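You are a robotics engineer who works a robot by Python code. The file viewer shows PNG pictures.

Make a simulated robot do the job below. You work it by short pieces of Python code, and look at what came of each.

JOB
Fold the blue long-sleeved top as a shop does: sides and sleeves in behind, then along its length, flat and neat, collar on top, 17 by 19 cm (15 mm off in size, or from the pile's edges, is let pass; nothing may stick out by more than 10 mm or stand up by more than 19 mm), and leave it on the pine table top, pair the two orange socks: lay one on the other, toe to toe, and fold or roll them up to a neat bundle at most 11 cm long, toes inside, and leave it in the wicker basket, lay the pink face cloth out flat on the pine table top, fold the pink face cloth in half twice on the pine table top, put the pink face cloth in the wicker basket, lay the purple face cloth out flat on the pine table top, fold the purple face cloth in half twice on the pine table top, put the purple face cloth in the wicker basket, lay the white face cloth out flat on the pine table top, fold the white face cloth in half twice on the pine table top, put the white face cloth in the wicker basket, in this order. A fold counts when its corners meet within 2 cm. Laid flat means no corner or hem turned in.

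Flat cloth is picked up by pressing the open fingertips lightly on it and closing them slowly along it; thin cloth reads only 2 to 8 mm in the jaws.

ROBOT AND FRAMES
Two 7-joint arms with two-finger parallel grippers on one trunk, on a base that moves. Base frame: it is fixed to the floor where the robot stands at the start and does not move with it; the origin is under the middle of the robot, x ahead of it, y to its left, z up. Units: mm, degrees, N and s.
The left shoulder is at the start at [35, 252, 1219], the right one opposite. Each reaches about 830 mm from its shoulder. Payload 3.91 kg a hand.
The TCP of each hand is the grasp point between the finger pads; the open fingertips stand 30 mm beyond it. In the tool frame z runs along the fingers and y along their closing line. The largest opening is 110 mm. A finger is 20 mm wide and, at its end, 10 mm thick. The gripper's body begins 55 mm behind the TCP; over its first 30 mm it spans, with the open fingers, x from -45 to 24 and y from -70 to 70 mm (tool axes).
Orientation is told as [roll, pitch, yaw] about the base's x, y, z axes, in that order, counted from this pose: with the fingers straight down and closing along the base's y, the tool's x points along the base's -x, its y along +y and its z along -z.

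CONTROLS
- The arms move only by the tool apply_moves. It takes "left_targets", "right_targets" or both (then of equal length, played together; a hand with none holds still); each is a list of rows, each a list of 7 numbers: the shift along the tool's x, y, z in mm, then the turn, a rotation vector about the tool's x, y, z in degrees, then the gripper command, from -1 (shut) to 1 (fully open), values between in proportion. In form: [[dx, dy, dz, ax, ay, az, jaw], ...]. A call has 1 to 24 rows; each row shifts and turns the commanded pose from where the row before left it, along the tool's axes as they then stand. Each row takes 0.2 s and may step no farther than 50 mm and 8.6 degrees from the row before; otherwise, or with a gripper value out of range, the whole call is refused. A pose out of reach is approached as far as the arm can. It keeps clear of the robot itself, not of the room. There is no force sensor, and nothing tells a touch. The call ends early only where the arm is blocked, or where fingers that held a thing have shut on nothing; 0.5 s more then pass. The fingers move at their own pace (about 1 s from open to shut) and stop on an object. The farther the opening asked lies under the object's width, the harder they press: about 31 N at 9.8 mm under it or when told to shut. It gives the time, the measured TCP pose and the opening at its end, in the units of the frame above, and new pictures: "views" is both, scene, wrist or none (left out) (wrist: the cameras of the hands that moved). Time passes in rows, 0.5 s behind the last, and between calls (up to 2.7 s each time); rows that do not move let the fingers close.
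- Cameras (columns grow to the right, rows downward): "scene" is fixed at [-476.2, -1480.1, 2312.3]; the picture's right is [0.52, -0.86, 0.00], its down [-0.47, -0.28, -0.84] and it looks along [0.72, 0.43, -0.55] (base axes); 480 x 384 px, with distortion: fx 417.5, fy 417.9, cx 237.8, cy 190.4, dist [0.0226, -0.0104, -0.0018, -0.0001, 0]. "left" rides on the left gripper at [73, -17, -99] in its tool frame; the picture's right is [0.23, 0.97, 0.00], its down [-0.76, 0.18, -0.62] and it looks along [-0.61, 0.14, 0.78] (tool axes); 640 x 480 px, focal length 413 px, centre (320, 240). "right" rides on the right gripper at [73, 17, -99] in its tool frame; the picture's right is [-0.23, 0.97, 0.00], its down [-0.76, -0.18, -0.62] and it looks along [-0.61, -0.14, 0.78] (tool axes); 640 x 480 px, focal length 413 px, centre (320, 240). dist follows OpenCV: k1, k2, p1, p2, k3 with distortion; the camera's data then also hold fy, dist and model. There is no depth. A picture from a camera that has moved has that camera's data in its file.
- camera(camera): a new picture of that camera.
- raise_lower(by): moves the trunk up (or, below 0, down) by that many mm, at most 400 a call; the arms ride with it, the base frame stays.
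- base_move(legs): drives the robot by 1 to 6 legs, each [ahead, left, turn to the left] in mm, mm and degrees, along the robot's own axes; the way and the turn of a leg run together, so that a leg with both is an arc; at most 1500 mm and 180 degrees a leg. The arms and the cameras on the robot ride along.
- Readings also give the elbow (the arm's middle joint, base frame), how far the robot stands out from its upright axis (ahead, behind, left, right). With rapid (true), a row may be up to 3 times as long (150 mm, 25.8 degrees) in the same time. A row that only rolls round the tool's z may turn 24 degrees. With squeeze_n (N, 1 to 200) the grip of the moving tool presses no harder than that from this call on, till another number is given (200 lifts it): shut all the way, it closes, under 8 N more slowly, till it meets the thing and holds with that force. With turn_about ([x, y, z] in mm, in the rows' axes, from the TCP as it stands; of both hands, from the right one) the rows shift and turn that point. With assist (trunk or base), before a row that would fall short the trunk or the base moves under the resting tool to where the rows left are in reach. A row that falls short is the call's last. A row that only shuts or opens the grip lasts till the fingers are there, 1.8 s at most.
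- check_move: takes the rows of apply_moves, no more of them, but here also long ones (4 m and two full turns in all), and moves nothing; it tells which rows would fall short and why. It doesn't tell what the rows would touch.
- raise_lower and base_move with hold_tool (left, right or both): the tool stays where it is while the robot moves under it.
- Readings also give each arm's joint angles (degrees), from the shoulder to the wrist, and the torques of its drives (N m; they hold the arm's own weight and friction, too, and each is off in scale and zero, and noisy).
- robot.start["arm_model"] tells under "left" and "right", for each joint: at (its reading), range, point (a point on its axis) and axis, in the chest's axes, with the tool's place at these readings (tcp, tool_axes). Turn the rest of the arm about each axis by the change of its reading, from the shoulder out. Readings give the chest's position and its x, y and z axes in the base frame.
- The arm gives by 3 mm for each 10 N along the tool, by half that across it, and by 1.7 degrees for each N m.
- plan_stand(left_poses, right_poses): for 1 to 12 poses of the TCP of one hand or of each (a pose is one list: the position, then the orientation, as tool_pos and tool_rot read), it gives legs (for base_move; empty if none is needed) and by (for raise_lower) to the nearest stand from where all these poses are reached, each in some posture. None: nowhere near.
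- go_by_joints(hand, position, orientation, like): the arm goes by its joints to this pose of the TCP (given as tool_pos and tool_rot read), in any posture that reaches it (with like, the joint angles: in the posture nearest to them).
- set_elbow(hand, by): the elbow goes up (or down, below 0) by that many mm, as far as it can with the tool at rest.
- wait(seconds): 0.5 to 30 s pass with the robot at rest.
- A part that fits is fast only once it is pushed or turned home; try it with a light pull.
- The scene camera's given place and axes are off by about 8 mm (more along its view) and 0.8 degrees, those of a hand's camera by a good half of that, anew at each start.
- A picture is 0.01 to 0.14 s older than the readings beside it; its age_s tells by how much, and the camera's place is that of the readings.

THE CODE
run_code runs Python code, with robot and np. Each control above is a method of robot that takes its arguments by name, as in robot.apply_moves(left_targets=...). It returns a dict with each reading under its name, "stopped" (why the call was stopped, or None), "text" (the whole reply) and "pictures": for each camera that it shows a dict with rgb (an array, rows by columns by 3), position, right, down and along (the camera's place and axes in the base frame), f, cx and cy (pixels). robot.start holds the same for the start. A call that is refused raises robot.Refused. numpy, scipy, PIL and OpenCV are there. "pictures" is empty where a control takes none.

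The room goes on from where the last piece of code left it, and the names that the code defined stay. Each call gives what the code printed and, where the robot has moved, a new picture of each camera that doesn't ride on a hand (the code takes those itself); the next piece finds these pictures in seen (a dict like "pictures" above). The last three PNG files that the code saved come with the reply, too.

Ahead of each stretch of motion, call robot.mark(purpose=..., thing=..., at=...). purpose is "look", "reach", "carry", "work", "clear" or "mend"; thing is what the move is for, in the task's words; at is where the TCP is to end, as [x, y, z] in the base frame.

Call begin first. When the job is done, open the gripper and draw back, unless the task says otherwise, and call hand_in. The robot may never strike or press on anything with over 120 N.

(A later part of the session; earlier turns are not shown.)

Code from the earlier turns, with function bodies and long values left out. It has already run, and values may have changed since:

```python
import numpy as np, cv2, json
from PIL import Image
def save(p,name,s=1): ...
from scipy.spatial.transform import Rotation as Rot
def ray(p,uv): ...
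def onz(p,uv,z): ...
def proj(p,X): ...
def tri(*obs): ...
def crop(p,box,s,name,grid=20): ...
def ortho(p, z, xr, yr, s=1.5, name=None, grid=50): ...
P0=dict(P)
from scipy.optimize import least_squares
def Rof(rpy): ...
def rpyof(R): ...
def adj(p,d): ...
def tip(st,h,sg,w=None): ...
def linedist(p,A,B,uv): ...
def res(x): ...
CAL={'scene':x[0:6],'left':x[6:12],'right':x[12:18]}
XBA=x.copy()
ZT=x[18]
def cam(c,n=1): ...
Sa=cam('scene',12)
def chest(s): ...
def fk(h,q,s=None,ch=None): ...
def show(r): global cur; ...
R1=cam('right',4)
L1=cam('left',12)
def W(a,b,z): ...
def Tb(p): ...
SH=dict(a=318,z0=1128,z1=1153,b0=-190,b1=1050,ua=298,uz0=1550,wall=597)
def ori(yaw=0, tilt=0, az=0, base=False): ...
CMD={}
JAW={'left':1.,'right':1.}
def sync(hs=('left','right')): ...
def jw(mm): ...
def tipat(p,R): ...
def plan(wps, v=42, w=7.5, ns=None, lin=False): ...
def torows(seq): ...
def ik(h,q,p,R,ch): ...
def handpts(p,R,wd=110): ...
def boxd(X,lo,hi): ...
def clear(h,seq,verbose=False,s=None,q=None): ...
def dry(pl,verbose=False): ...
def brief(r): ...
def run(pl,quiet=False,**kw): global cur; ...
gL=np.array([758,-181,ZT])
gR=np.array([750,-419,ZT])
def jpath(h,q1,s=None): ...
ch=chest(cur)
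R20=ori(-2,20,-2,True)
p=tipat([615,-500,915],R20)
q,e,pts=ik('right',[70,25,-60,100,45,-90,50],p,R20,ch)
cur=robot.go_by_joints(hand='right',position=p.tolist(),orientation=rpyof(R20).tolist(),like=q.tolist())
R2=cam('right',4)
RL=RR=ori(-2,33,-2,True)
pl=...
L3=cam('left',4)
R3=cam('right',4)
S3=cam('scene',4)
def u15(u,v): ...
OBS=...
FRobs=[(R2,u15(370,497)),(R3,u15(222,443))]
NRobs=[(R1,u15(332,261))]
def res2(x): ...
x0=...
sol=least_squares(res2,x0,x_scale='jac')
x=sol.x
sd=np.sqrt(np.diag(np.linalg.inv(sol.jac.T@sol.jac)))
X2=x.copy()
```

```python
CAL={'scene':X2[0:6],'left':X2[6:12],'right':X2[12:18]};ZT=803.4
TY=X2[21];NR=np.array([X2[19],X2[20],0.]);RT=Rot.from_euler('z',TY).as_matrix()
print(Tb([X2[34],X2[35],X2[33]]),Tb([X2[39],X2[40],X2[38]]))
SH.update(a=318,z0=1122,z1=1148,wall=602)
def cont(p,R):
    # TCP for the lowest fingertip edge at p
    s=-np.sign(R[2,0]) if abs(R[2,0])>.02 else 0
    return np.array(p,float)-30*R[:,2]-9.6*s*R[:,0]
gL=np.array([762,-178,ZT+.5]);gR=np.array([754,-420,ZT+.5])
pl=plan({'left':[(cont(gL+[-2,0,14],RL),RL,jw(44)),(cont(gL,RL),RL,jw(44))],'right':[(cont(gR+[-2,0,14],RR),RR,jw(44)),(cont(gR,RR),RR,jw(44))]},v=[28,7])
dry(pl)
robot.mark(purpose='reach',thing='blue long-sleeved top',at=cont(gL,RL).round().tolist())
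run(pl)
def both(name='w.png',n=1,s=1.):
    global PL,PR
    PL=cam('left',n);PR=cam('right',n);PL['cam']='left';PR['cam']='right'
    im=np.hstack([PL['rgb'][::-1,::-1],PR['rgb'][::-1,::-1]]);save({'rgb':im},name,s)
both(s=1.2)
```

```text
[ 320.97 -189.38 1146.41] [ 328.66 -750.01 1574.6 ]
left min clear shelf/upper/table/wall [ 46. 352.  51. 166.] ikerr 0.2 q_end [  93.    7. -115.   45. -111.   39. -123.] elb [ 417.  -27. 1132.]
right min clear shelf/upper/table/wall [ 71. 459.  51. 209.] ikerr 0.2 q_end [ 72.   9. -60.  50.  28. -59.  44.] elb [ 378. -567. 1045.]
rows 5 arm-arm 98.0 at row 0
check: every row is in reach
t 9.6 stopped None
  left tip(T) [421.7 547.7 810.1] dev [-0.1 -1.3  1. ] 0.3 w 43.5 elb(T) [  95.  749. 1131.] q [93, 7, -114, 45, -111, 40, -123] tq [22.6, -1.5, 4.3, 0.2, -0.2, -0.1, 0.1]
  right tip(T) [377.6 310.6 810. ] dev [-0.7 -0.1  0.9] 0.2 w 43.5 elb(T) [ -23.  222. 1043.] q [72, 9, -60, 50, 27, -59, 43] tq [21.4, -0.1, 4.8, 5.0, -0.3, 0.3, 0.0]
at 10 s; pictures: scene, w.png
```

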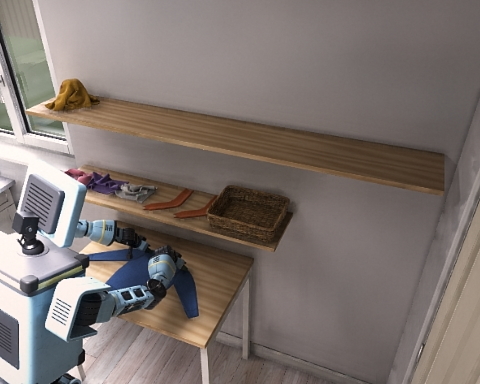

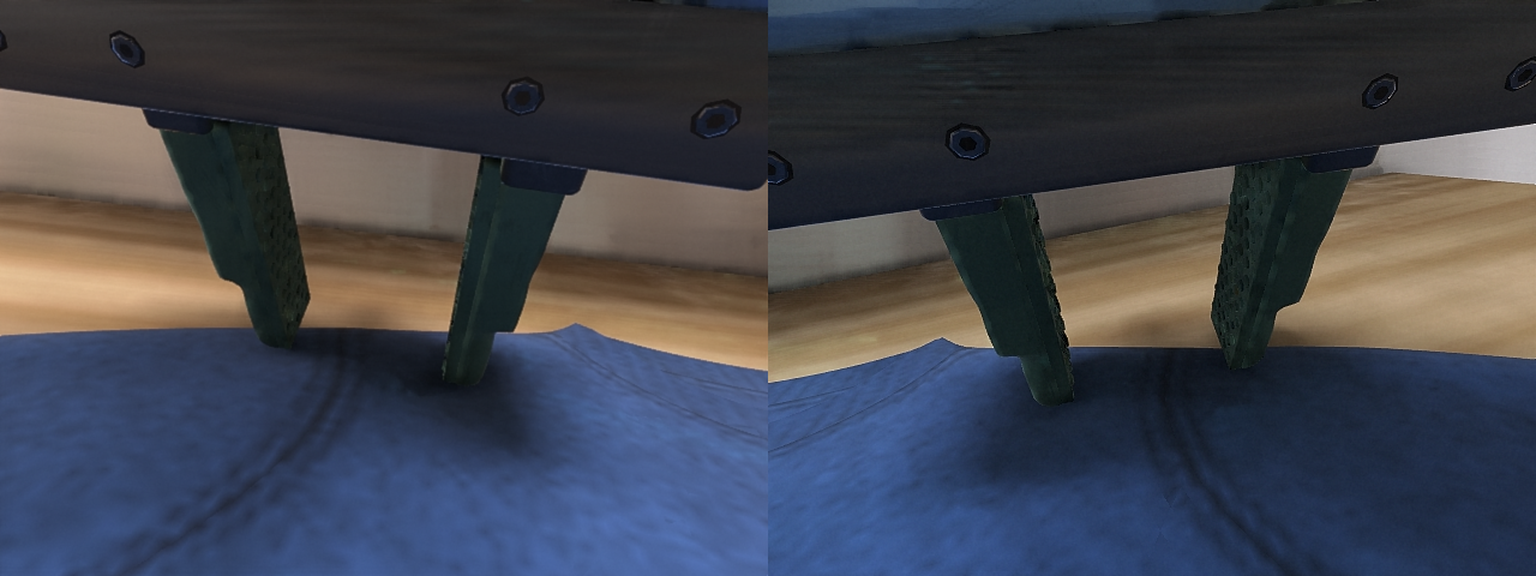

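```python
def jac(h,s):
    ch=chest(s);q=np.array(s[h+'_joint angles']);pts,R=fk(h,q,ch=ch);t=pts[-1]+30*R[:,2];J=np.zeros((3,7))
    for i in range(7):
        d=q.copy();d[i]+=.1;p2,R2=fk(h,d,ch=ch);J[:,i]=(p2[-1]+30*R2[:,2]-t)/np.radians(.1)/1000
    return J
def dF(h,s0,s1):
    J=jac(h,s1);dt=np.array(s1[h+'_joint torques'])-np.array(s0[h+'_joint torques']);w=1/np.array([.5,.5,.3,.3,.08,.08,.05])
    return (np.linalg.lstsq(J.T*w[:,None],-dt*w,rcond=None)[0]@RT).round(1)
def rel(hs,d=(0,0,0),jaw=None,n=1):
    return plan({h:[(CMD[h][0]+RT@np.array(d,float),CMD[h][1],JAW[h] if jaw is None else jaw)] for h in hs},ns=[n])
LR=('left','right')
s0=cur
run(rel(LR,(0,0,-2)))
print([dF(h,s0,cur) for h in LR])
both(s=1.2)
```

```text
t 10.2 stopped None
  left tip(T) [421.9 547.8 809.8] dev [ 0.  -1.   2.6] 0.2 w 43.8 elb(T) [  95.  750. 1131.] q [93, 7, -114, 44, -112, 39, -124] tq [19.6, -1.2, 3.6, 0.6, -0.0, 0.0, 0.0]
  right tip(T) [377.8 310.7 809.7] dev [-0.6  0.   2.6] 0.1 w 43.8 elb(T) [ -23.  223. 1043.] q [72, 8, -60, 50, 27, -59, 43] tq [19.6, 0.1, 4.4, 4.2, -0.1, 0.1, 0.1]
[array([-0.9,  0.3,  4.7]), array([-0.1,  0. ,  2.8])]
at 10 s; pictures: scene, w.png
```

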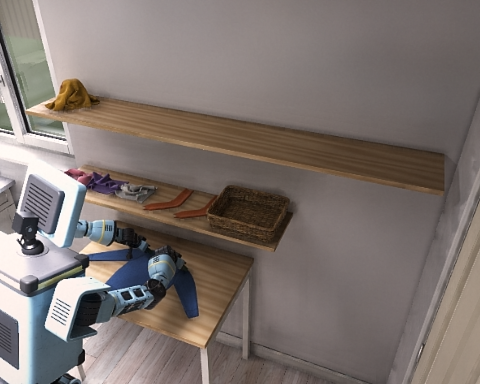

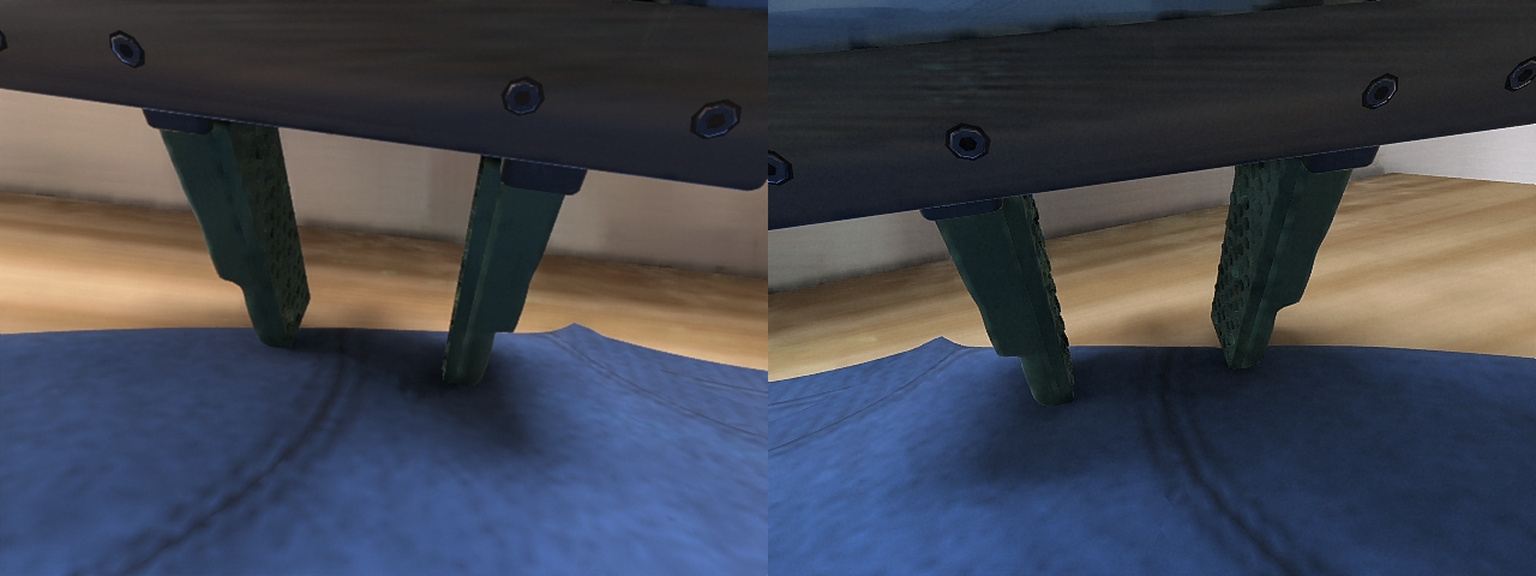

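```python
robot.mark(purpose='reach',thing='blue long-sleeved top',at=(CMD['left'][0]+[0,-19,0]).round().tolist())
pl=plan({h:[(CMD[h][0]+s*19*CMD[h][1][:,1],CMD[h][1],-1),(CMD[h][0]+s*19*CMD[h][1][:,1],CMD[h][1],-1)] for h,s in(('left',-1),('right',1))},ns=[7,1],lin=True)
run(pl);both(s=1.2)
```

```text
t 12.1 stopped None
  left tip(T) [419.  529.7 809.7] dev [ 0.5 -0.6  2.5] 0.3 w 3.3 elb(T) [  91.  734. 1128.] q [93, 4, -114, 42, -111, 40, -124] tq [20.3, -2.6, 3.8, -0.0, -0.0, -0.4, 0.1]
  right tip(T) [381.3 328.5 809.3] dev [-0.7 -0.8  2.1] 0.4 w 3.0 elb(T) [ -17.  235. 1048.] q [73, 6, -62, 48, 27, -58, 45] tq [20.3, -1.6, 4.3, 4.0, 0.1, 0.3, 0.0]
at 12 s; pictures: scene, w.png
```

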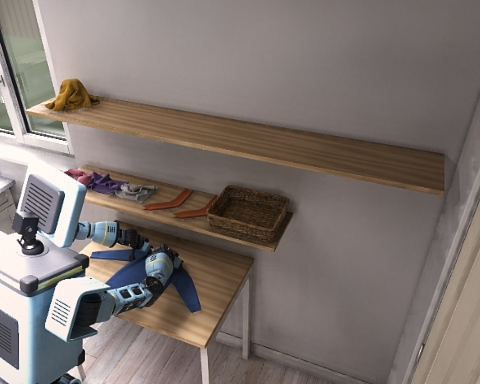

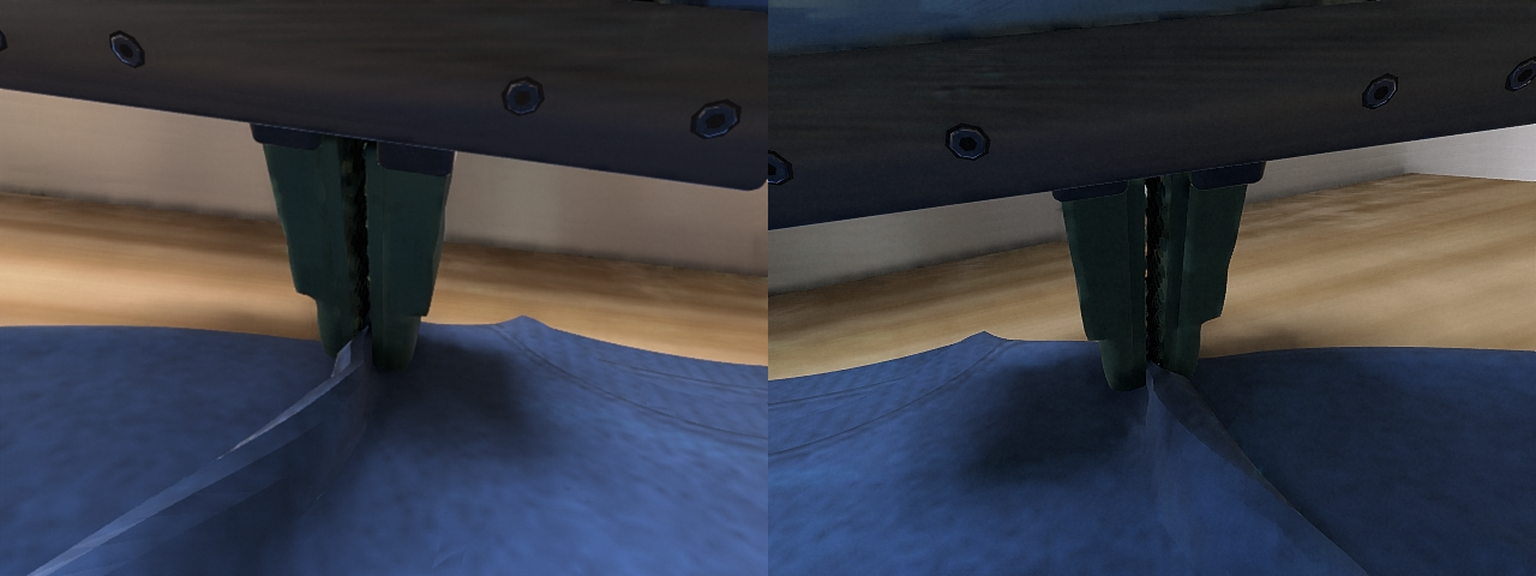

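```python
def tipof(h): return CMD[h][0]+30*CMD[h][1][:,2]
tl,tr=tipof('left'),tipof('right');print(tl,tr,np.linalg.norm(tl-tr))
def pair(cx,cy,z,tilt,yaw,sep=203,j=-1):
    R=ori(yaw,tilt,yaw,True);e=R[:,1]*sep/2;c=np.array([cx,cy,z],float)
    return {'left':(tipat(c+e,R),R,j),'right':(tipat(c-e,R),R,j)}
def pairs(L): 
    Q=[pair(*a) for a in L];return {h:[q[h] for q in Q] for h in LR}
pl=plan(pairs([(757,-299,835,33,-2),(722,-298,895,35,-2),(645,-296,1010,39,-1),(555,-293,1110,42,0),(485,-290,1165,45,0)]),v=[18,30,38,38,26])
dry(pl,True)
```

```text
[ 769.38 -197.27  807.13] [ 762.71 -401.29  807.13] 204.13227333145963
[402. 533. 832.] [ 64. 410.  49. 174.   0.] [  92.    4. -114.   41. -111.   40. -124.] [  90.  733. 1126.]
[398. 534. 848.] [ 55. 395.  65. 178.   0.] [  95.    6. -114.   47. -112.   41. -121.] [  96.  745. 1140.]
[391. 535. 867.] [ 48. 377.  83. 185.   0.] [  98.    9. -115.   54. -115.   43. -116.] [ 101.  761. 1158.]
[376. 537. 891.] [ 35. 355. 106. 199.   0.] [ 102.   12. -116.   64. -118.   46. -110.] [ 105.  781. 1180.]
[359. 540. 918.] [ 30. 335. 131. 216.   0.] [ 106.   16. -116.   74. -121.   49. -104.] [ 107.  801. 1202.]
[341. 543. 947.] [ 38. 317. 158. 234.   0.] [ 109.   19. -116.   82. -123.   53.  -99.] [ 106.  818. 1223.]
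[320. 547. 978.] [ 31. 300. 186. 255.   0.] [ 113.   21. -115.   90. -124.   57.  -96.] [ 103.  834. 1245.]
[ 297.  551. 1009.] [ 32. 286. 215. 277.   0.] [ 117.   24. -114.   98. -124.   61.  -92.] [  99.  848. 1265.]
[ 274.  555. 1039.] [ 34. 274. 243. 300.   0.] [ 121.   26. -113.  105. -123.   65.  -90.] [  93.  860. 1284.]
[ 250.  559. 1068.] [ 58. 264. 270. 324.   0.] [ 124.   28. -112.  111. -122.   69.  -87.] [  86.  871. 1303.]
[ 223.  564. 1097.] [ 78. 256. 297. 350.   0.] [ 128.   29. -110.  117. -120.   73.  -85.] [  78.  880. 1321.]
[ 198.  568. 1122.] [ 92. 250. 321. 375.   0.] [ 131.   30. -108.  122. -117.   76.  -83.] [  69.  887. 1337.]
[ 176.  572. 1142.] [113. 247. 339. 397.   0.] [ 134.   31. -106.  126. -115.   79.  -80.] [  62.  892. 1351.]
[ 155.  576. 1160.] [134. 245. 355. 418.   0.] [ 137.   32. -105.  130. -113.   81.  -79.] [  54.  896. 1363.]
[ 135.  580. 1175.] [154. 244. 368. 437.   0.] [ 139.   32. -103.  133. -110.   83.  -77.] [  47.  899. 1374.]
[ 117.  584. 1186.] [173. 244. 377. 455.   0.] [ 141.   32. -101.  136. -108.   85.  -75.] [  41.  900. 1384.]
left min clear shelf/upper/table/wall [ 30. 244.  49. 174.] ikerr 0.0 q_end [ 141.   32. -101.  136. -108.   85.  -75.] elb [ 342.  114. 1384.]
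[366. 332. 832.] [ 89. 496.  49. 210.   0.] [ 73.   6. -62.  46.  28. -58.  45.] [ -17.  238. 1049.]
[362. 333. 848.] [ 77. 487.  65. 214.   0.] [ 73.   8. -61.  51.  28. -61.  46.] [ -19.  227. 1049.]
[354. 335. 867.] [ 65. 474.  83. 222.   0.] [ 73.  10. -61.  58.  27. -65.  47.] [ -22.  213. 1049.]
[340. 338. 891.] [ 59. 453. 106. 236.   0.] [ 73.  13. -61.  67.  27. -70.  50.] [ -28.  195. 1048.]
[322. 341. 918.] [ 61. 431. 131. 253.   0.] [ 73.  16. -61.  76.  27. -76.  53.] [ -33.  179. 1050.]
[304. 344. 947.] [ 62. 409. 158. 271.   0.] [ 73.  19. -60.  84.  27. -81.  54.] [ -37.  165. 1053.]
[284. 347. 978.] [ 60. 387. 186. 290.   0.] [ 73.  21. -59.  92.  27. -86.  56.] [ -40.  154. 1058.]
[ 263.  351. 1009.] [ 59. 367. 202. 311.   0.] [ 74.  22. -58. 100.  28. -92.  58.] [ -41.  145. 1064.]
[ 241.  354. 1039.] [ 66. 352. 209. 333.   0.] [ 76.  23. -57. 106.  29. -97.  60.] [ -40.  139. 1071.]
[ 218.  359. 1068.] [ 90. 340. 217. 356.   0.] [  77.   24.  -56.  112.   31. -103.   62.] [ -37.  134. 1080.]
[ 193.  363. 1097.] [105. 332. 229. 381.   0.] [  80.   24.  -55.  118.   34. -108.   64.] [ -33.  132. 1092.]
[ 168.  367. 1122.] [122. 331. 245. 405.   0.] [  83.   25.  -56.  123.   37. -112.   68.] [ -27.  129. 1109.]
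[ 146.  372. 1142.] [143. 334. 268. 427.   0.] [  87.   26.  -57.  127.   42. -115.   73.] [ -22.  124. 1133.]
[ 126.  375. 1160.] [163. 341. 304. 447.   0.] [  94.   27.  -62.  130.   49. -115.   80.] [ -18.  115. 1169.]
[ 106.  379. 1175.] [183. 347. 335. 467.   0.] [ 101.   28.  -65.  133.   54. -115.   86.] [ -17.  110. 1200.]
[  88.  383. 1186.] [202. 353. 362. 485.   0.] [ 106.   28.  -67.  136.   59. -115.   92.] [ -17.  110. 1227.]
right min clear shelf/upper/table/wall [ 59. 331.  49. 210.] ikerr 0.2 q_end [ 106.   28.  -67.  136.   59. -115.   92.] elb [ 400. -677. 1227.]
rows 15 arm-arm 63.0 at row 3
check: every row is in reach
at 12 s; pictures: scene
```

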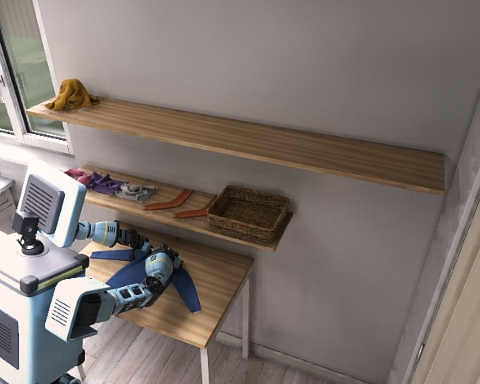

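```python
pl=plan(pairs([(754,-299,835,33,-2),(712,-298,895,37,-2),(640,-296,1005,44,-1),(565,-293,1105,51,0),(520,-290,1165,55,0)]),v=[18,30,38,36,24])
dry(pl)
robot.mark(purpose='work',thing='blue long-sleeved top',at=pl['left'][-1][0].round().tolist())
run(pl);both(s=1.2);S4=cam('scene',3);crop(S4,(40,140,260,360),5,'s.png')
```

```text
left min clear shelf/upper/table/wall [ 43. 244.  49. 174.] ikerr 0.1 q_end [ 137.   32. -104.  136. -123.   87.  -72.] elb [ 354.  111. 1367.]
right min clear shelf/upper/table/wall [ 68. 353.  49. 210.] ikerr 0.2 q_end [  98.   28.  -66.  136.   40. -115.   83.] elb [ 399. -675. 1185.]
rows 15 arm-arm 63.0 at row 3
check: every row is in reach
t 15.7 stopped None
  left tip(T) [ 173.8  575.1 1165.1] dev [ 0.8 -0.3  0.1] 0.1 w 3.3 elb(T) [  51.  894. 1372.] q [139, 31, -105, 136, -123, 86, -72] tq [15.7, -1.4, 6.5, -2.2, -0.9, 0.3, 0.1]
  right tip(T) [ 143.9  374.4 1164.2] dev [ 0.8 -0.2 -0.7] 0.5 w 3.0 elb(T) [ -17.  112. 1185.] q [98, 28, -66, 136, 40, -115, 84] tq [16.8, 0.4, 7.2, -0.3, -0.8, 0.0, -0.1]
at 17 s; pictures: scene, w.png, s.png
```

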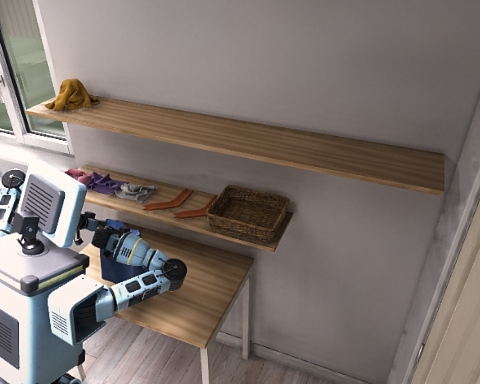

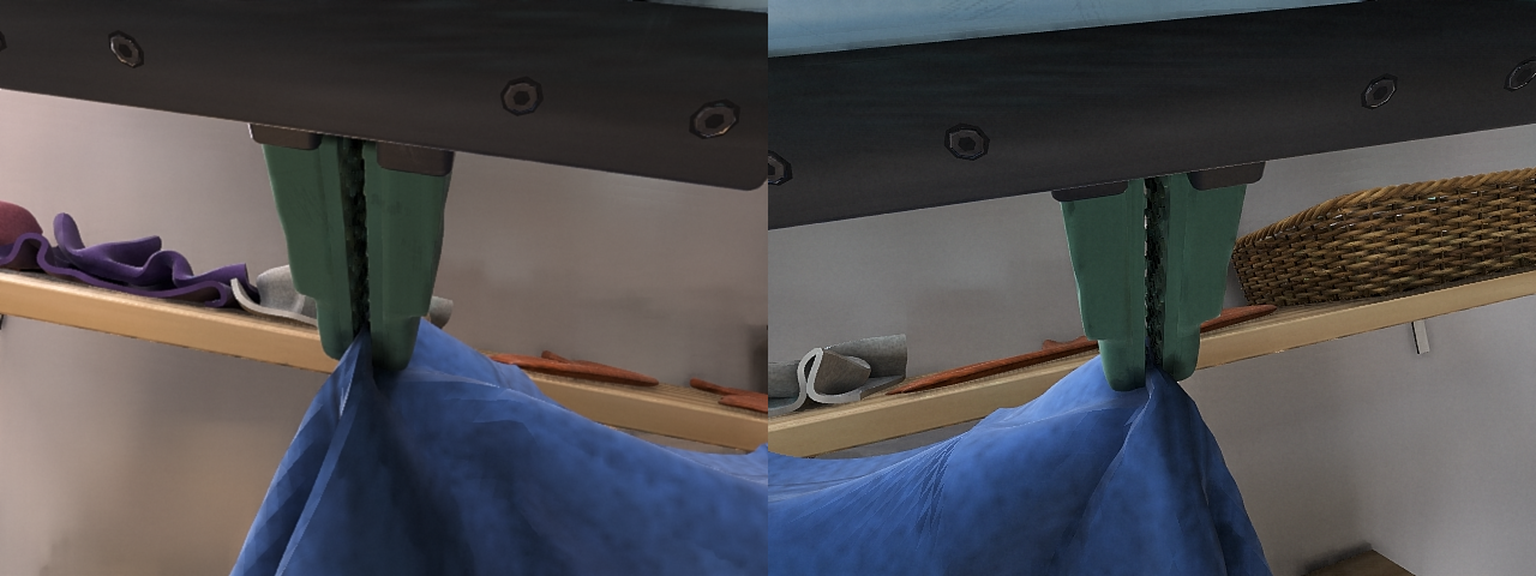

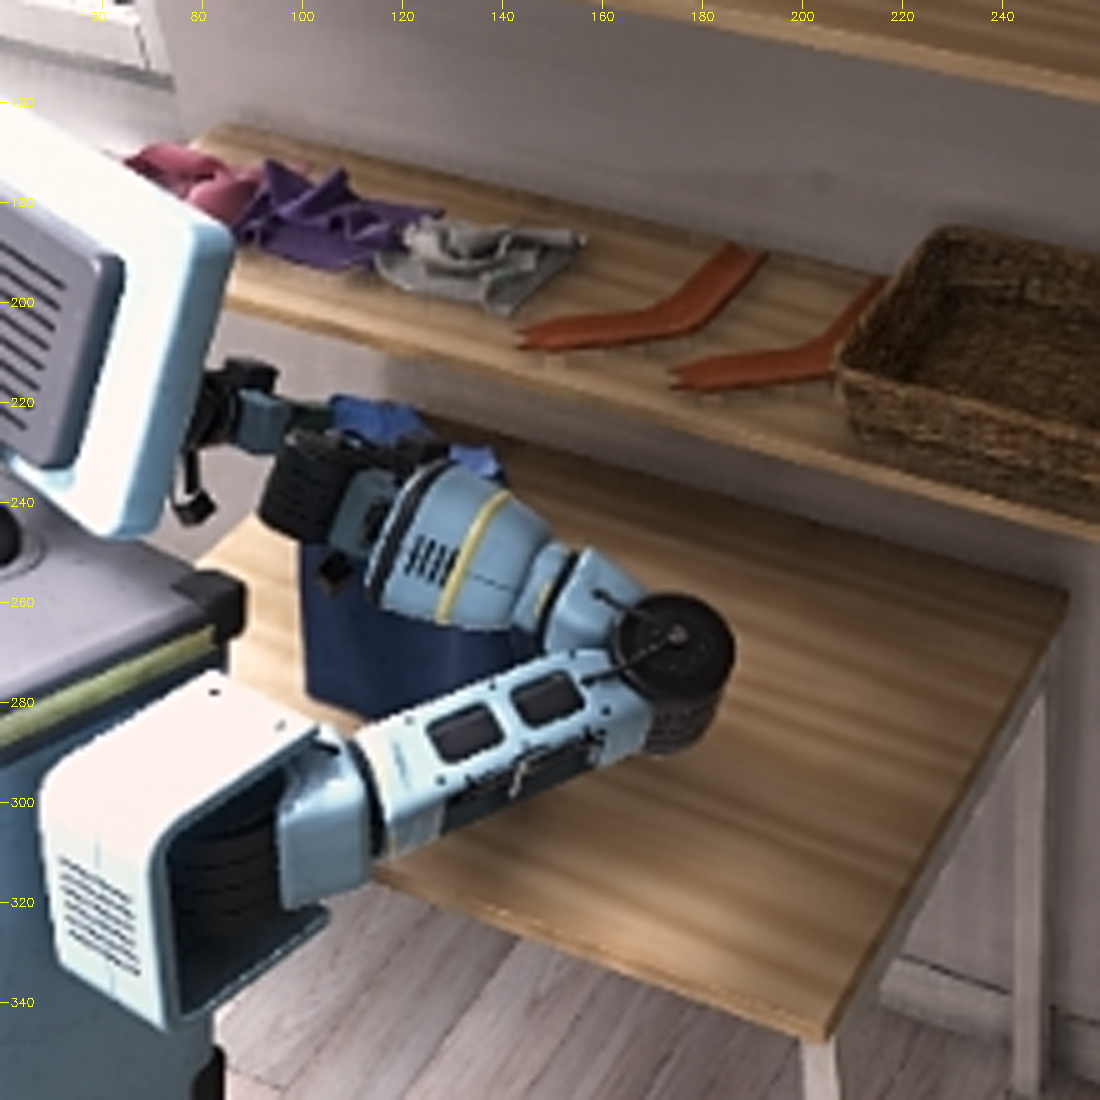

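```python
both(n=4);L4,R4=PL,PR;st4=cur
def C(p): return adj(p,CAL[p.get('cam','scene')])
def un(u,v,s=1.2):
    u=(u+.5)/s-.5;v=(v+.5)/s-.5
    if u>=640:u-=640
    return (639-u,479-v)
def edge_az(obs):
    # line parallel to b seen in several pictures -> (a,z)
    A=[];b=[]
    for p,uv in obs:
        q=C(p);v=ray(q,uv)[0]@RT;o=Tb(q['position']);n=np.array([v[2],-v[0]]);n/=np.linalg.norm(n);A.append(n);b.append(n@o[[0,2]])
    x=np.linalg.lstsq(np.array(A),np.array(b),rcond=None)[0];return x.round(1),(np.array(A)@x-b).round(1)
crop(L4,(380,140,640,300),5,'a.png');crop(R4,(0,130,300,330),4,'b.png');crop(Sa,(170,205,300,265),10,'c.png',10)
```

```text
at 20 s; pictures: a.png, b.png, c.png
```

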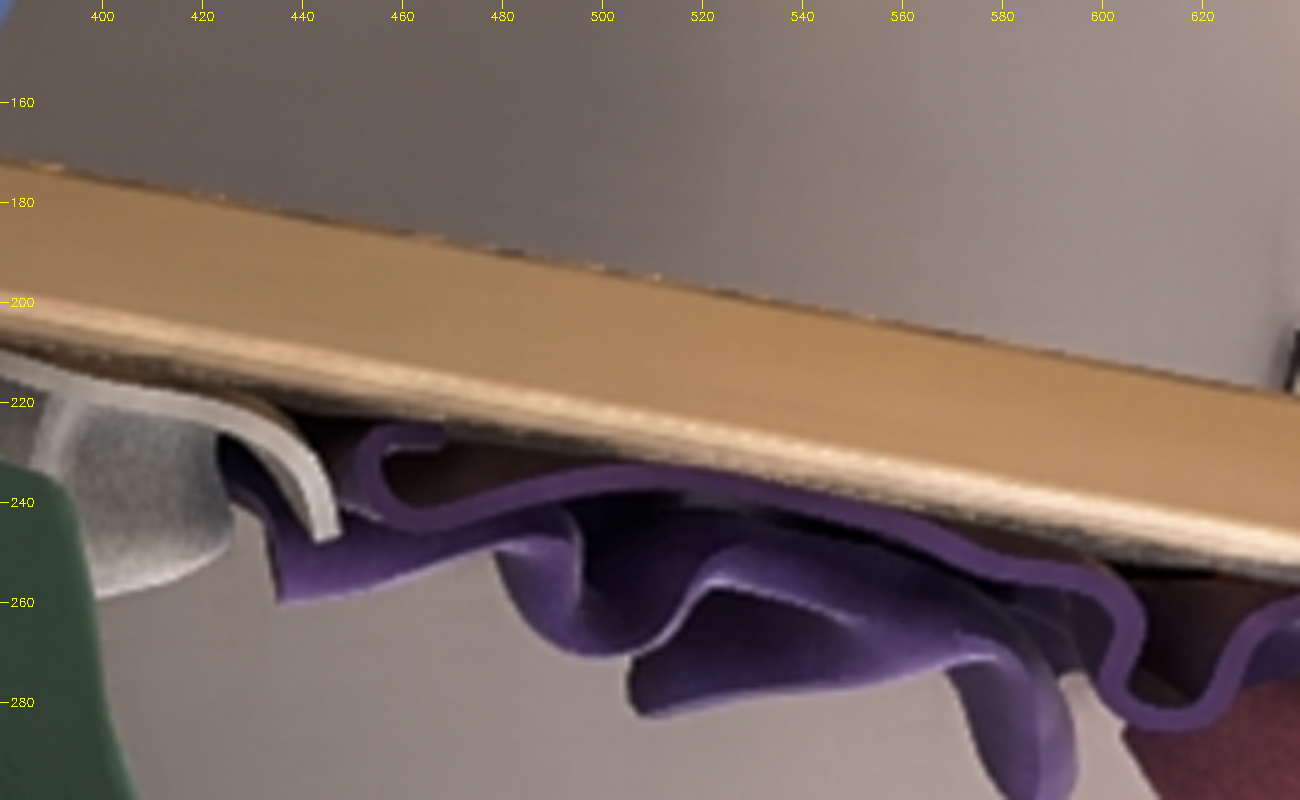

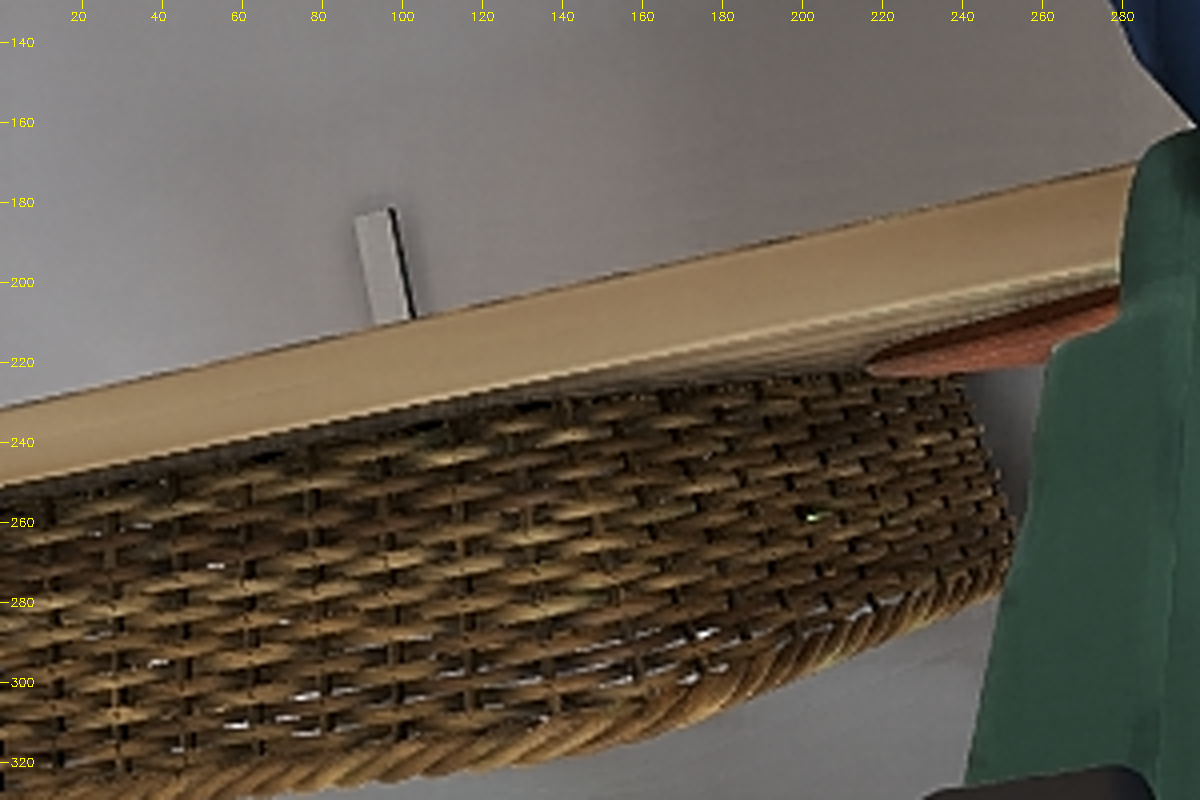

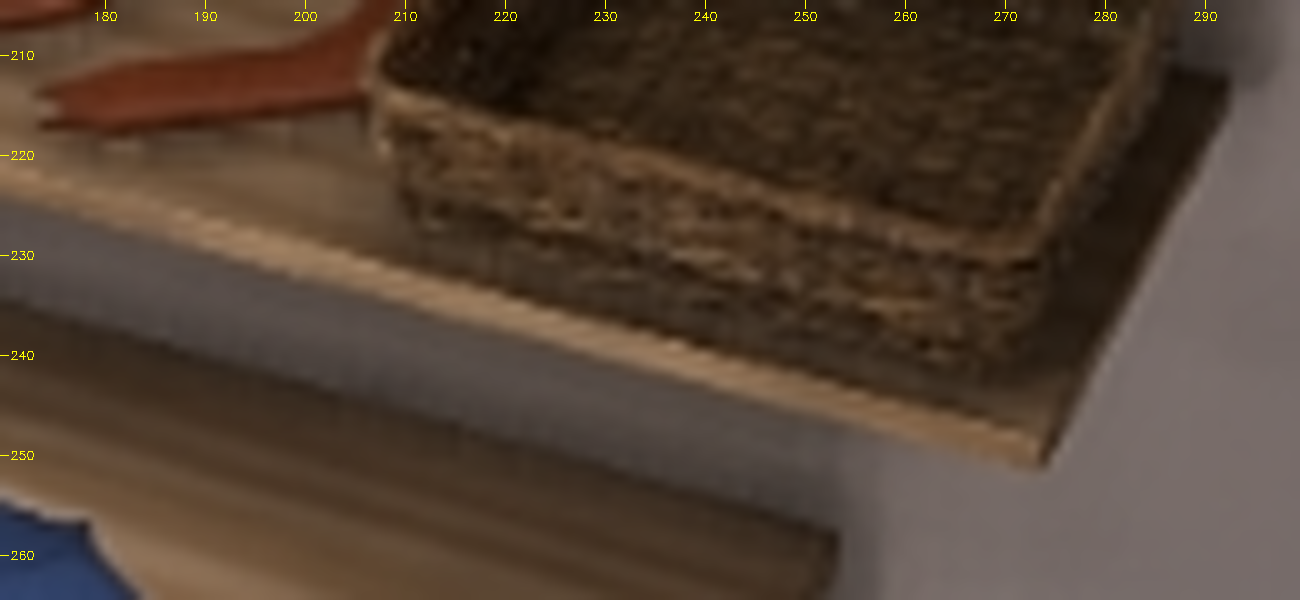

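```python
print('top',edge_az([(L4,(400,202)),(L4,(600,241)),(R4,(20,247)),(R4,(260,200)),(Sa,(200,227.8)),(Sa,(270,247))]))
print('bot',edge_az([(L4,(400,174.5)),(L4,(600,212)),(R4,(20,228)),(R4,(260,174.5)),(Sa,(200,231.6)),(Sa,(270,250.7))]))
S4['cam']='scene'
for z in(810,820,830,840,850):print(z,onz(C(S4),(101,277.5),z).round())
```

```text
top (array([ 317. , 1152.8]), array([-0.5,  0.9, -0.8,  0.3,  1.7, -1.7]))
bot (array([ 314.7, 1133.7]), array([ 0.1,  0.5,  0. , -0.6,  1. , -1. ]))
810 [[ 492. -115.  810.]]
820 [[ 485. -124.  820.]]
830 [[ 479. -133.  830.]]
840 [[ 473. -142.  840.]]
850 [[ 466. -151.  850.]]
at 20 s; pictures: none, as the robot has not moved
```

```python
SH.update(a=315,z0=1132,z1=1153);ZS=1152.5
def baseto(a,b,hd=None,**kw):
    global cur
    hd=np.degrees(TY) if hd is None else hd
    x,y,t=cur['robot x, y, heading'];d=W(a,b,0)[:2]-[x,y];c,s=np.cos(np.radians(t)),np.sin(np.radians(t))
    leg=[float(c*d[0]+s*d[1]),float(-s*d[0]+c*d[1]),float(hd-t)]
    cur=robot.base_move(legs=[leg],**kw);sync();print('leg',np.round(leg),'base(T)',Tb(np.r_[cur['robot x, y, heading'][:2],0]).round(),cur['robot x, y, heading'][2],cur['stands out']);brief(cur)
robot.mark(purpose='work',thing='blue long-sleeved top',at=W(110,711,1182).round().tolist())
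baseto(-340,610)
def chain(path,L=322,drag=1.5,tau=.12,damp=.0,N=17,T=None):
    path=np.array(path,float)/1000;dt=.002;l=L/1000/(N-1)
    X=np.stack([np.full(N,path[0,0]),path[0,1]-l*np.arange(N)],1);V=np.zeros_like(X);h=path[0].copy();ts=np.arange(len(path))*.2;out=[]
    for k in range(int((T or ts[-1]+.6)/dt)):
        t=k*dt;g=np.array([np.interp(t,ts,path[:,0]),np.interp(t,ts,path[:,1])]);h+=(g-h)*dt/tau
        tg=np.gradient(X,axis=0);tg/=np.linalg.norm(tg,axis=1,keepdims=True)+1e-9;nn=tg[:,::-1]*[1,-1];vn=(V*nn).sum(1,keepdims=True)
        V+=dt*(np.array([0,-9.81])-drag*vn*np.abs(vn)*nn-damp*V);Y=X+V*dt
        for it in range(25):
            Y[0]=h
            for o in(0,1):
                i=np.arange(o,N-1,2);d=Y[i+1]-Y[i];n=np.linalg.norm(d,axis=1,keepdims=True);c=(n-l)*d/n/2;Y[i]+=c;Y[i+1]-=c
        Y[0]=h;pen=np.maximum(.806-Y[:,1],0);Y[:,1]+=pen;dx=Y[:,0]-X[:,0];Y[:,0]-=np.sign(dx)*np.minimum(np.abs(dx),.6*pen)
        V=(Y-X)/dt;X=Y
        if k%50==0:out.append(np.r_[t*1000,h*1000,X[-1]*1000,X[N//2]*1000])
    return np.array(out).round(),X*1000
for dr,dm,tau in((1.5,0,.08),(3,1.5,.15)):
    o,X=chain([(122,1165),(202,1165),(283,1160),(283,1110),(270,1040),(240,985),(205,940)],drag=dr,damp=dm,tau=tau);print(o[:16])
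```

```text
leg [-50.  61.   8.] base(T) [-343.  601.    0.] 8.4 [470.0, 280.0, 470.0, 460.0]
t 21.6 stopped None
  left tip(T) [ 117.9  707.2 1165.3] dev [0. 0. 0.] 0.0 w 3.3 elb(T) [ -47. 1005. 1372.] q [139, 31, -105, 136, -123, 86, -72] tq [15.1, -0.9, 6.3, -1.7, -1.0, 0.2, 0.1]
  right tip(T) [ 117.2  504.8 1164.4] dev [0. 0. 0.] 0.0 w 3.0 elb(T) [  -3.  220. 1185.] q [98, 28, -66, 136, 40, -115, 83] tq [16.4, 0.5, 6.4, 0.2, -0.9, -0.0, -0.1]
[[   0.  122. 1165.  122.  843.  122. 1004.]
 [ 100.  140. 1165.  122.  844.  122. 1005.]
 [ 200.  173. 1165.  122.  848.  142. 1007.]
 [ 300.  212. 1164.  124.  855.  180. 1006.]
 [ 400.  252. 1162.  165.  856.  225. 1003.]
 [ 500.  274. 1150.  250.  830.  273.  989.]
 [ 600.  281. 1128.  332.  810.  305.  969.]
 [ 700.  279. 1100.  371.  812.  323.  945.]
 [ 800.  274. 1067.  379.  806.  326.  914.]
 [ 900.  265. 1035.  376.  806.  302.  879.]
 [1000.  251. 1007.  371.  806.  268.  847.]
 [1100.  235.  981.  371.  806.  258.  823.]
 [1200.  218.  958.  371.  806.  251.  808.]
 [1300.  209.  945.  371.  806.  250.  806.]
 [1400.  206.  941.  371.  806.  250.  806.]
 [1500.  205.  940.  371.  806.  250.  806.]]
[[   0.  122. 1165.  122.  843.  122. 1004.]
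 [ 100.  133. 1165.  122.  843.  122. 1004.]
 [ 200.  158. 1165.  122.  845.  133. 1006.]
 [ 300.  191. 1164.  123.  849.  160. 1006.]
 [ 400.  227. 1163.  144.  853.  195. 1005.]
 [ 500.  255. 1154.  193.  839.  233.  995.]
 [ 600.  268. 1138.  247.  817.  265.  977.]
 [ 700.  274. 1115.  282.  808.  287.  954.]
 [ 800.  273. 1086.  293.  806.  299.  927.]
 [ 900.  268. 1056.  293.  806.  295.  897.]
 [1000.  257. 1027.  293.  806.  277.  867.]
 [1100.  244. 1000.  293.  806.  254.  839.]
 [1200.  229.  976.  293.  806.  228.  815.]
 [1300.  217.  958.  293.  806.  227.  811.]
 [1400.  211.  949.  293.  806.  227.  806.]
 [1500.  208.  945.  293.  806.  227.  806.]]
at 22 s; pictures: scene
```

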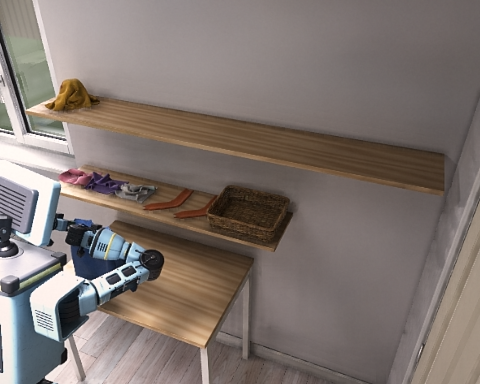

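```python
cands={
'A':[(118,1165),(200,1175),(285,1180),(285,1170),(285,1090),(265,1020),(235,965),(205,925)],
'B':[(118,1165),(140,1172),(285,1180),(285,1170),(285,1080),(265,1010),(235,960),(205,925)],
'C':[(118,1165),(88,1170),(88,1175),(186,1180),(285,1180),(285,1160),(285,1070),(265,1000),(235,955),(205,925)],
'D':[(118,1165),(88,1170),(140,1175),(285,1180),(285,1165),(285,1070),(265,1000),(235,955),(205,925)],
'E':[(118,1165),(200,1185),(285,1195),(285,1170),(300,1060),(285,990),(250,945),(215,910)],
}
for k,pth in cands.items():
    print(k,[ (int(o[:,3].max()),int(o[-1,3])) for o,_ in(chain(pth,drag=dr,damp=dm,tau=tau,N=13,T=2.0) for dr,dm,tau in((.7,0,.06),(1.5,.3,.11),(3,1.5,.15)))])
```

```text
A [(446, 384), (406, 383), (342, 319)]
B [(462, 427), (422, 414), (327, 302)]
C [(490, 402), (436, 409), (350, 323)]
D [(482, 421), (436, 421), (330, 314)]
E [(451, 437), (407, 396), (340, 310)]
at 22 s; pictures: none, as the robot has not moved
```

```python
def pairT(a,b,z,tilt,sep=203,j=-1,yaw=0):
    R=ori(yaw,tilt,yaw);e=R[:,1]*sep/2;c=W(a,b,z)
    return {'left':(tipat(c+e,R),R,j),'right':(tipat(c-e,R),R,j)}
def pairsT(L):
    Q=[pairT(*a) for a in L];return {h:[q[h] for q in Q] for h in LR}
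B0=606
pth=[(172,1180,55),(286,1190,55),(286,1168,55),(289,1068,55),(272,1000,53),(242,955,50),(215,925,47)]
pl=plan(pairsT([(a,B0,z,t) for a,z,t in pth]),ns=[1]*7,lin=True)
dry(pl)
print([ (int(o[:,3].max()),int(o[-1,3])) for o,_ in(chain([(118,1165)]+[p[:2] for p in pth],drag=dr,damp=dm,tau=tau,N=13,T=2.0) for dr,dm,tau in((.7,0,.06),(1.5,.3,.11),(3,1.5,.15)))])
```

```text
left min clear shelf/upper/table/wall [ 33. 251. 132. 307.] ikerr 0.3 q_end [ 110.   25. -120.  110. -149.   69.  -71.] elb [ 296.  183. 1221.]
right min clear shelf/upper/table/wall [ 33. 251. 132. 307.] ikerr 0.0 q_end [ 59.  25. -60. 110.   9. -86.  62.] elb [ 315. -559. 1000.]
rows 7 arm-arm 63.0 at row 0
check: every row is in reach
[(458, 430), (415, 410), (334, 312)]
at 25 s; pictures: scene
```

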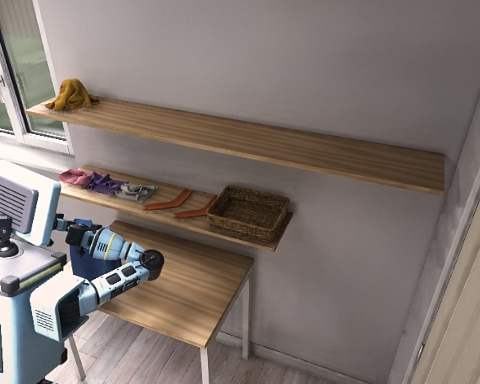

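```python
robot.mark(purpose='work',thing='blue long-sleeved top',at=pl['left'][-1][0].round().tolist())
run(pl,rapid=True);both(s=1.2);S5=cam('scene',3);crop(S5,(40,160,260,360),5,'s.png')
def orthoT(p,z,ar,br,s=2,name=None,grid=50,gain=1.):
    q=C(p);xs=np.arange(ar[1],ar[0],-1/s);ys=np.arange(br[1],br[0],-1/s);Y,X=np.meshgrid(ys,xs)
    uv=proj(q,np.stack([X.ravel(),Y.ravel(),np.full(X.size,z)],1)@RT.T+NR).astype(np.float32)
    im=cv2.remap(p['rgb'],uv[:,0].reshape(X.shape),uv[:,1].reshape(X.shape),cv2.INTER_CUBIC)
    im=np.clip(im*float(gain),0,255).astype(np.uint8)
    if grid:
        ov=im.copy();G=[(x,int((ar[1]-x)*s)) for x in range(int(np.ceil(ar[0]/grid))*grid,int(ar[1]),grid)];H=[(y,int((br[1]-y)*s)) for y in range(int(np.ceil(br[0]/grid))*grid,int(br[1]),grid)]
        for x,v in G:cv2.line(ov,(0,v),(im.shape[1],v),(255,255,255),1)
        for y,u in H:cv2.line(ov,(u,0),(u,im.shape[0]),(255,255,255),1)
        im=cv2.addWeighted(im,.7,ov,.3,0)
        for x,v in G:cv2.putText(im,str(x),(2,v-2),0,.42,(255,40,40),1)
        for y,u in H:cv2.putText(im,str(y),(u+2,12),0,.42,(255,40,40),1)
    if name:Image.fromarray(im).save(name)
    return im
orthoT(S5,ZT+4,(-20,600),(300,900),1.5,'o.png',gain=1.3)
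```

```text
t 26.8 stopped None
  left tip(T) [215.1 707.1 925.5] dev [ 0.1 -0.3  0.5] 0.2 w 3.3 elb(T) [   6.  977. 1219.] q [109, 25, -119, 110, -149, 69, -72] tq [19.4, -1.1, 7.3, 0.8, -0.6, 0.2, 0.0]
  right tip(T) [214.4 503.9 925.2] dev [-0.5 -0.6  0.2] 0.2 w 3.0 elb(T) [ -38.  209. 1087.] q [80, 31, -84, 110, 20, -81, 81] tq [18.4, 1.3, 7.8, 3.5, -0.6, 0.2, -0.1]
at 27 s; pictures: scene, w.png, s.png, o.png
```

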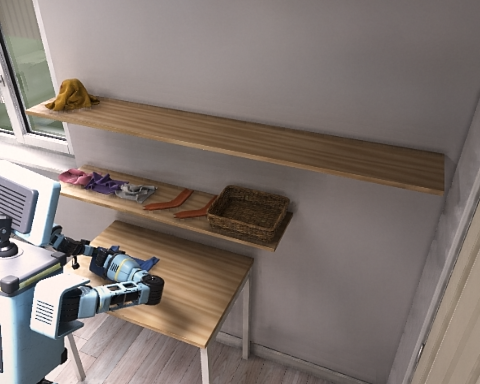

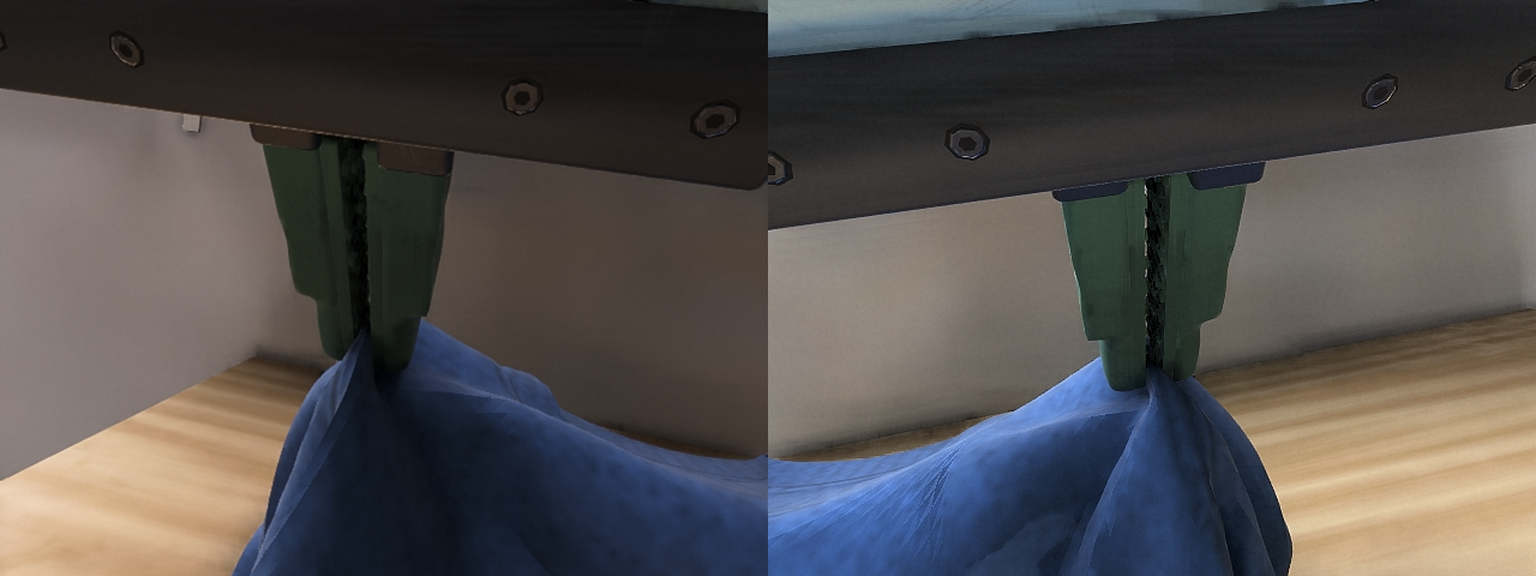

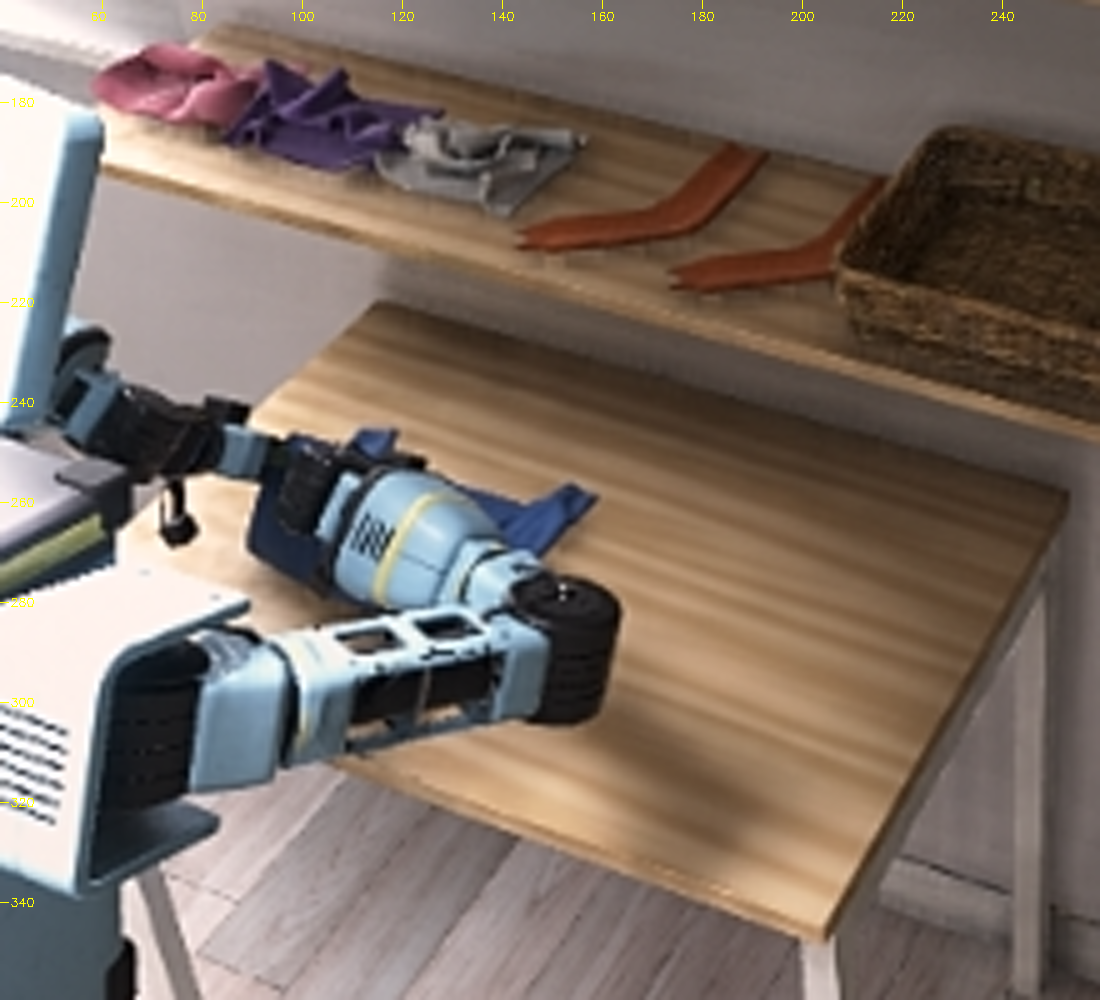

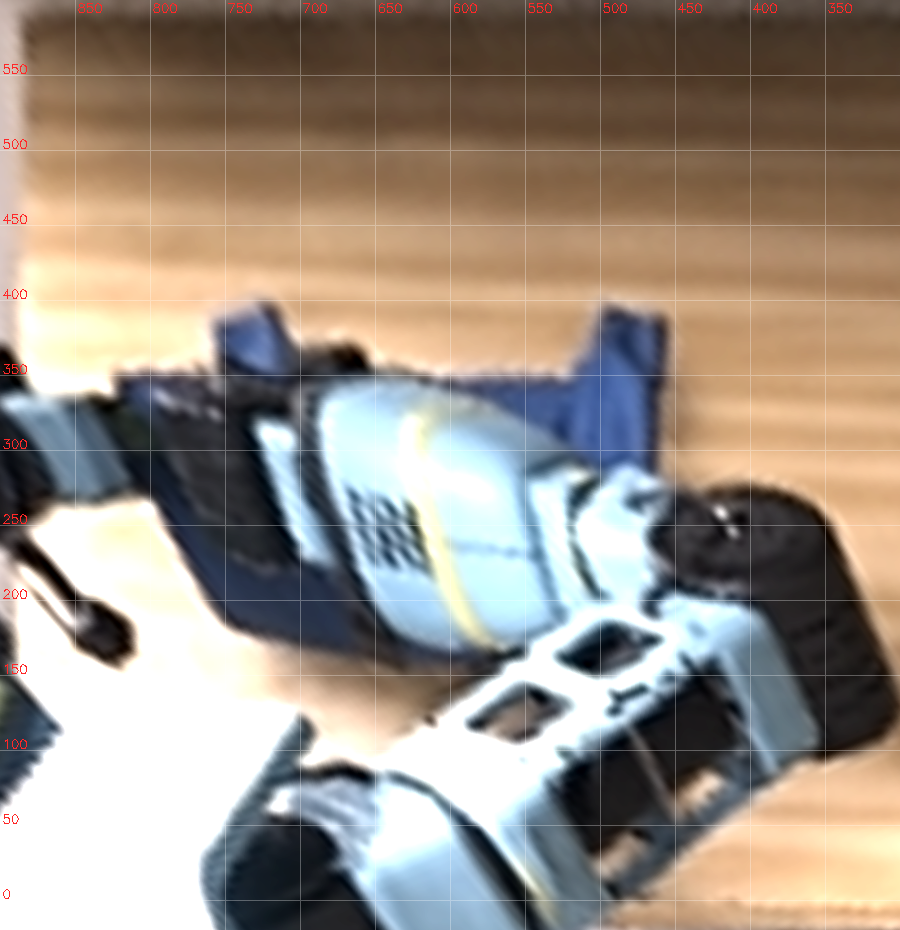

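```python
pl=plan(pairsT([(150,B0,882,42),(80,B0,848,36),(34,B0,826,32)]),v=[32,32,18])
dry(pl)
robot.mark(purpose='work',thing='blue long-sleeved top',at=pl['left'][-1][0].round().tolist())
run(pl);both(s=1.2);S5=cam('scene',3);crop(S5,(40,200,200,330),7,'s.png')
```

```text
left min clear shelf/upper/table/wall [175. 380.  88. 380.] ikerr 0.2 q_end [  97.   24. -125.  127. -152.   81.  -59.] elb [ 290.  178. 1150.]
right min clear shelf/upper/table/wall [175. 482.  88. 380.] ikerr 0.2 q_end [ 66.  33. -92. 127.  16. -93.  93.] elb [ 320. -602. 1027.]
rows 8 arm-arm 63.0 at row 3
check: every row is in reach
t 29.2 stopped None
  left tip(T) [ 34.5 706.9 825.7] dev [ 0.5 -0.6 -0.3] 0.2 w 3.3 elb(T) [  -2.  973. 1147.] q [96, 24, -124, 127, -153, 82, -59] tq [15.5, -1.1, 5.7, 3.8, -0.3, 0.1, 0.1]
  right tip(T) [ 33.8 504.  826.1] dev [-0.1 -0.5  0.2] 0.2 w 3.0 elb(T) [ -84.  195. 1028.] q [66, 33, -92, 127, 16, -93, 93] tq [12.9, 1.7, 5.8, 4.8, -0.5, -0.0, -0.0]
at 29 s; pictures: scene, w.png, s.png
```

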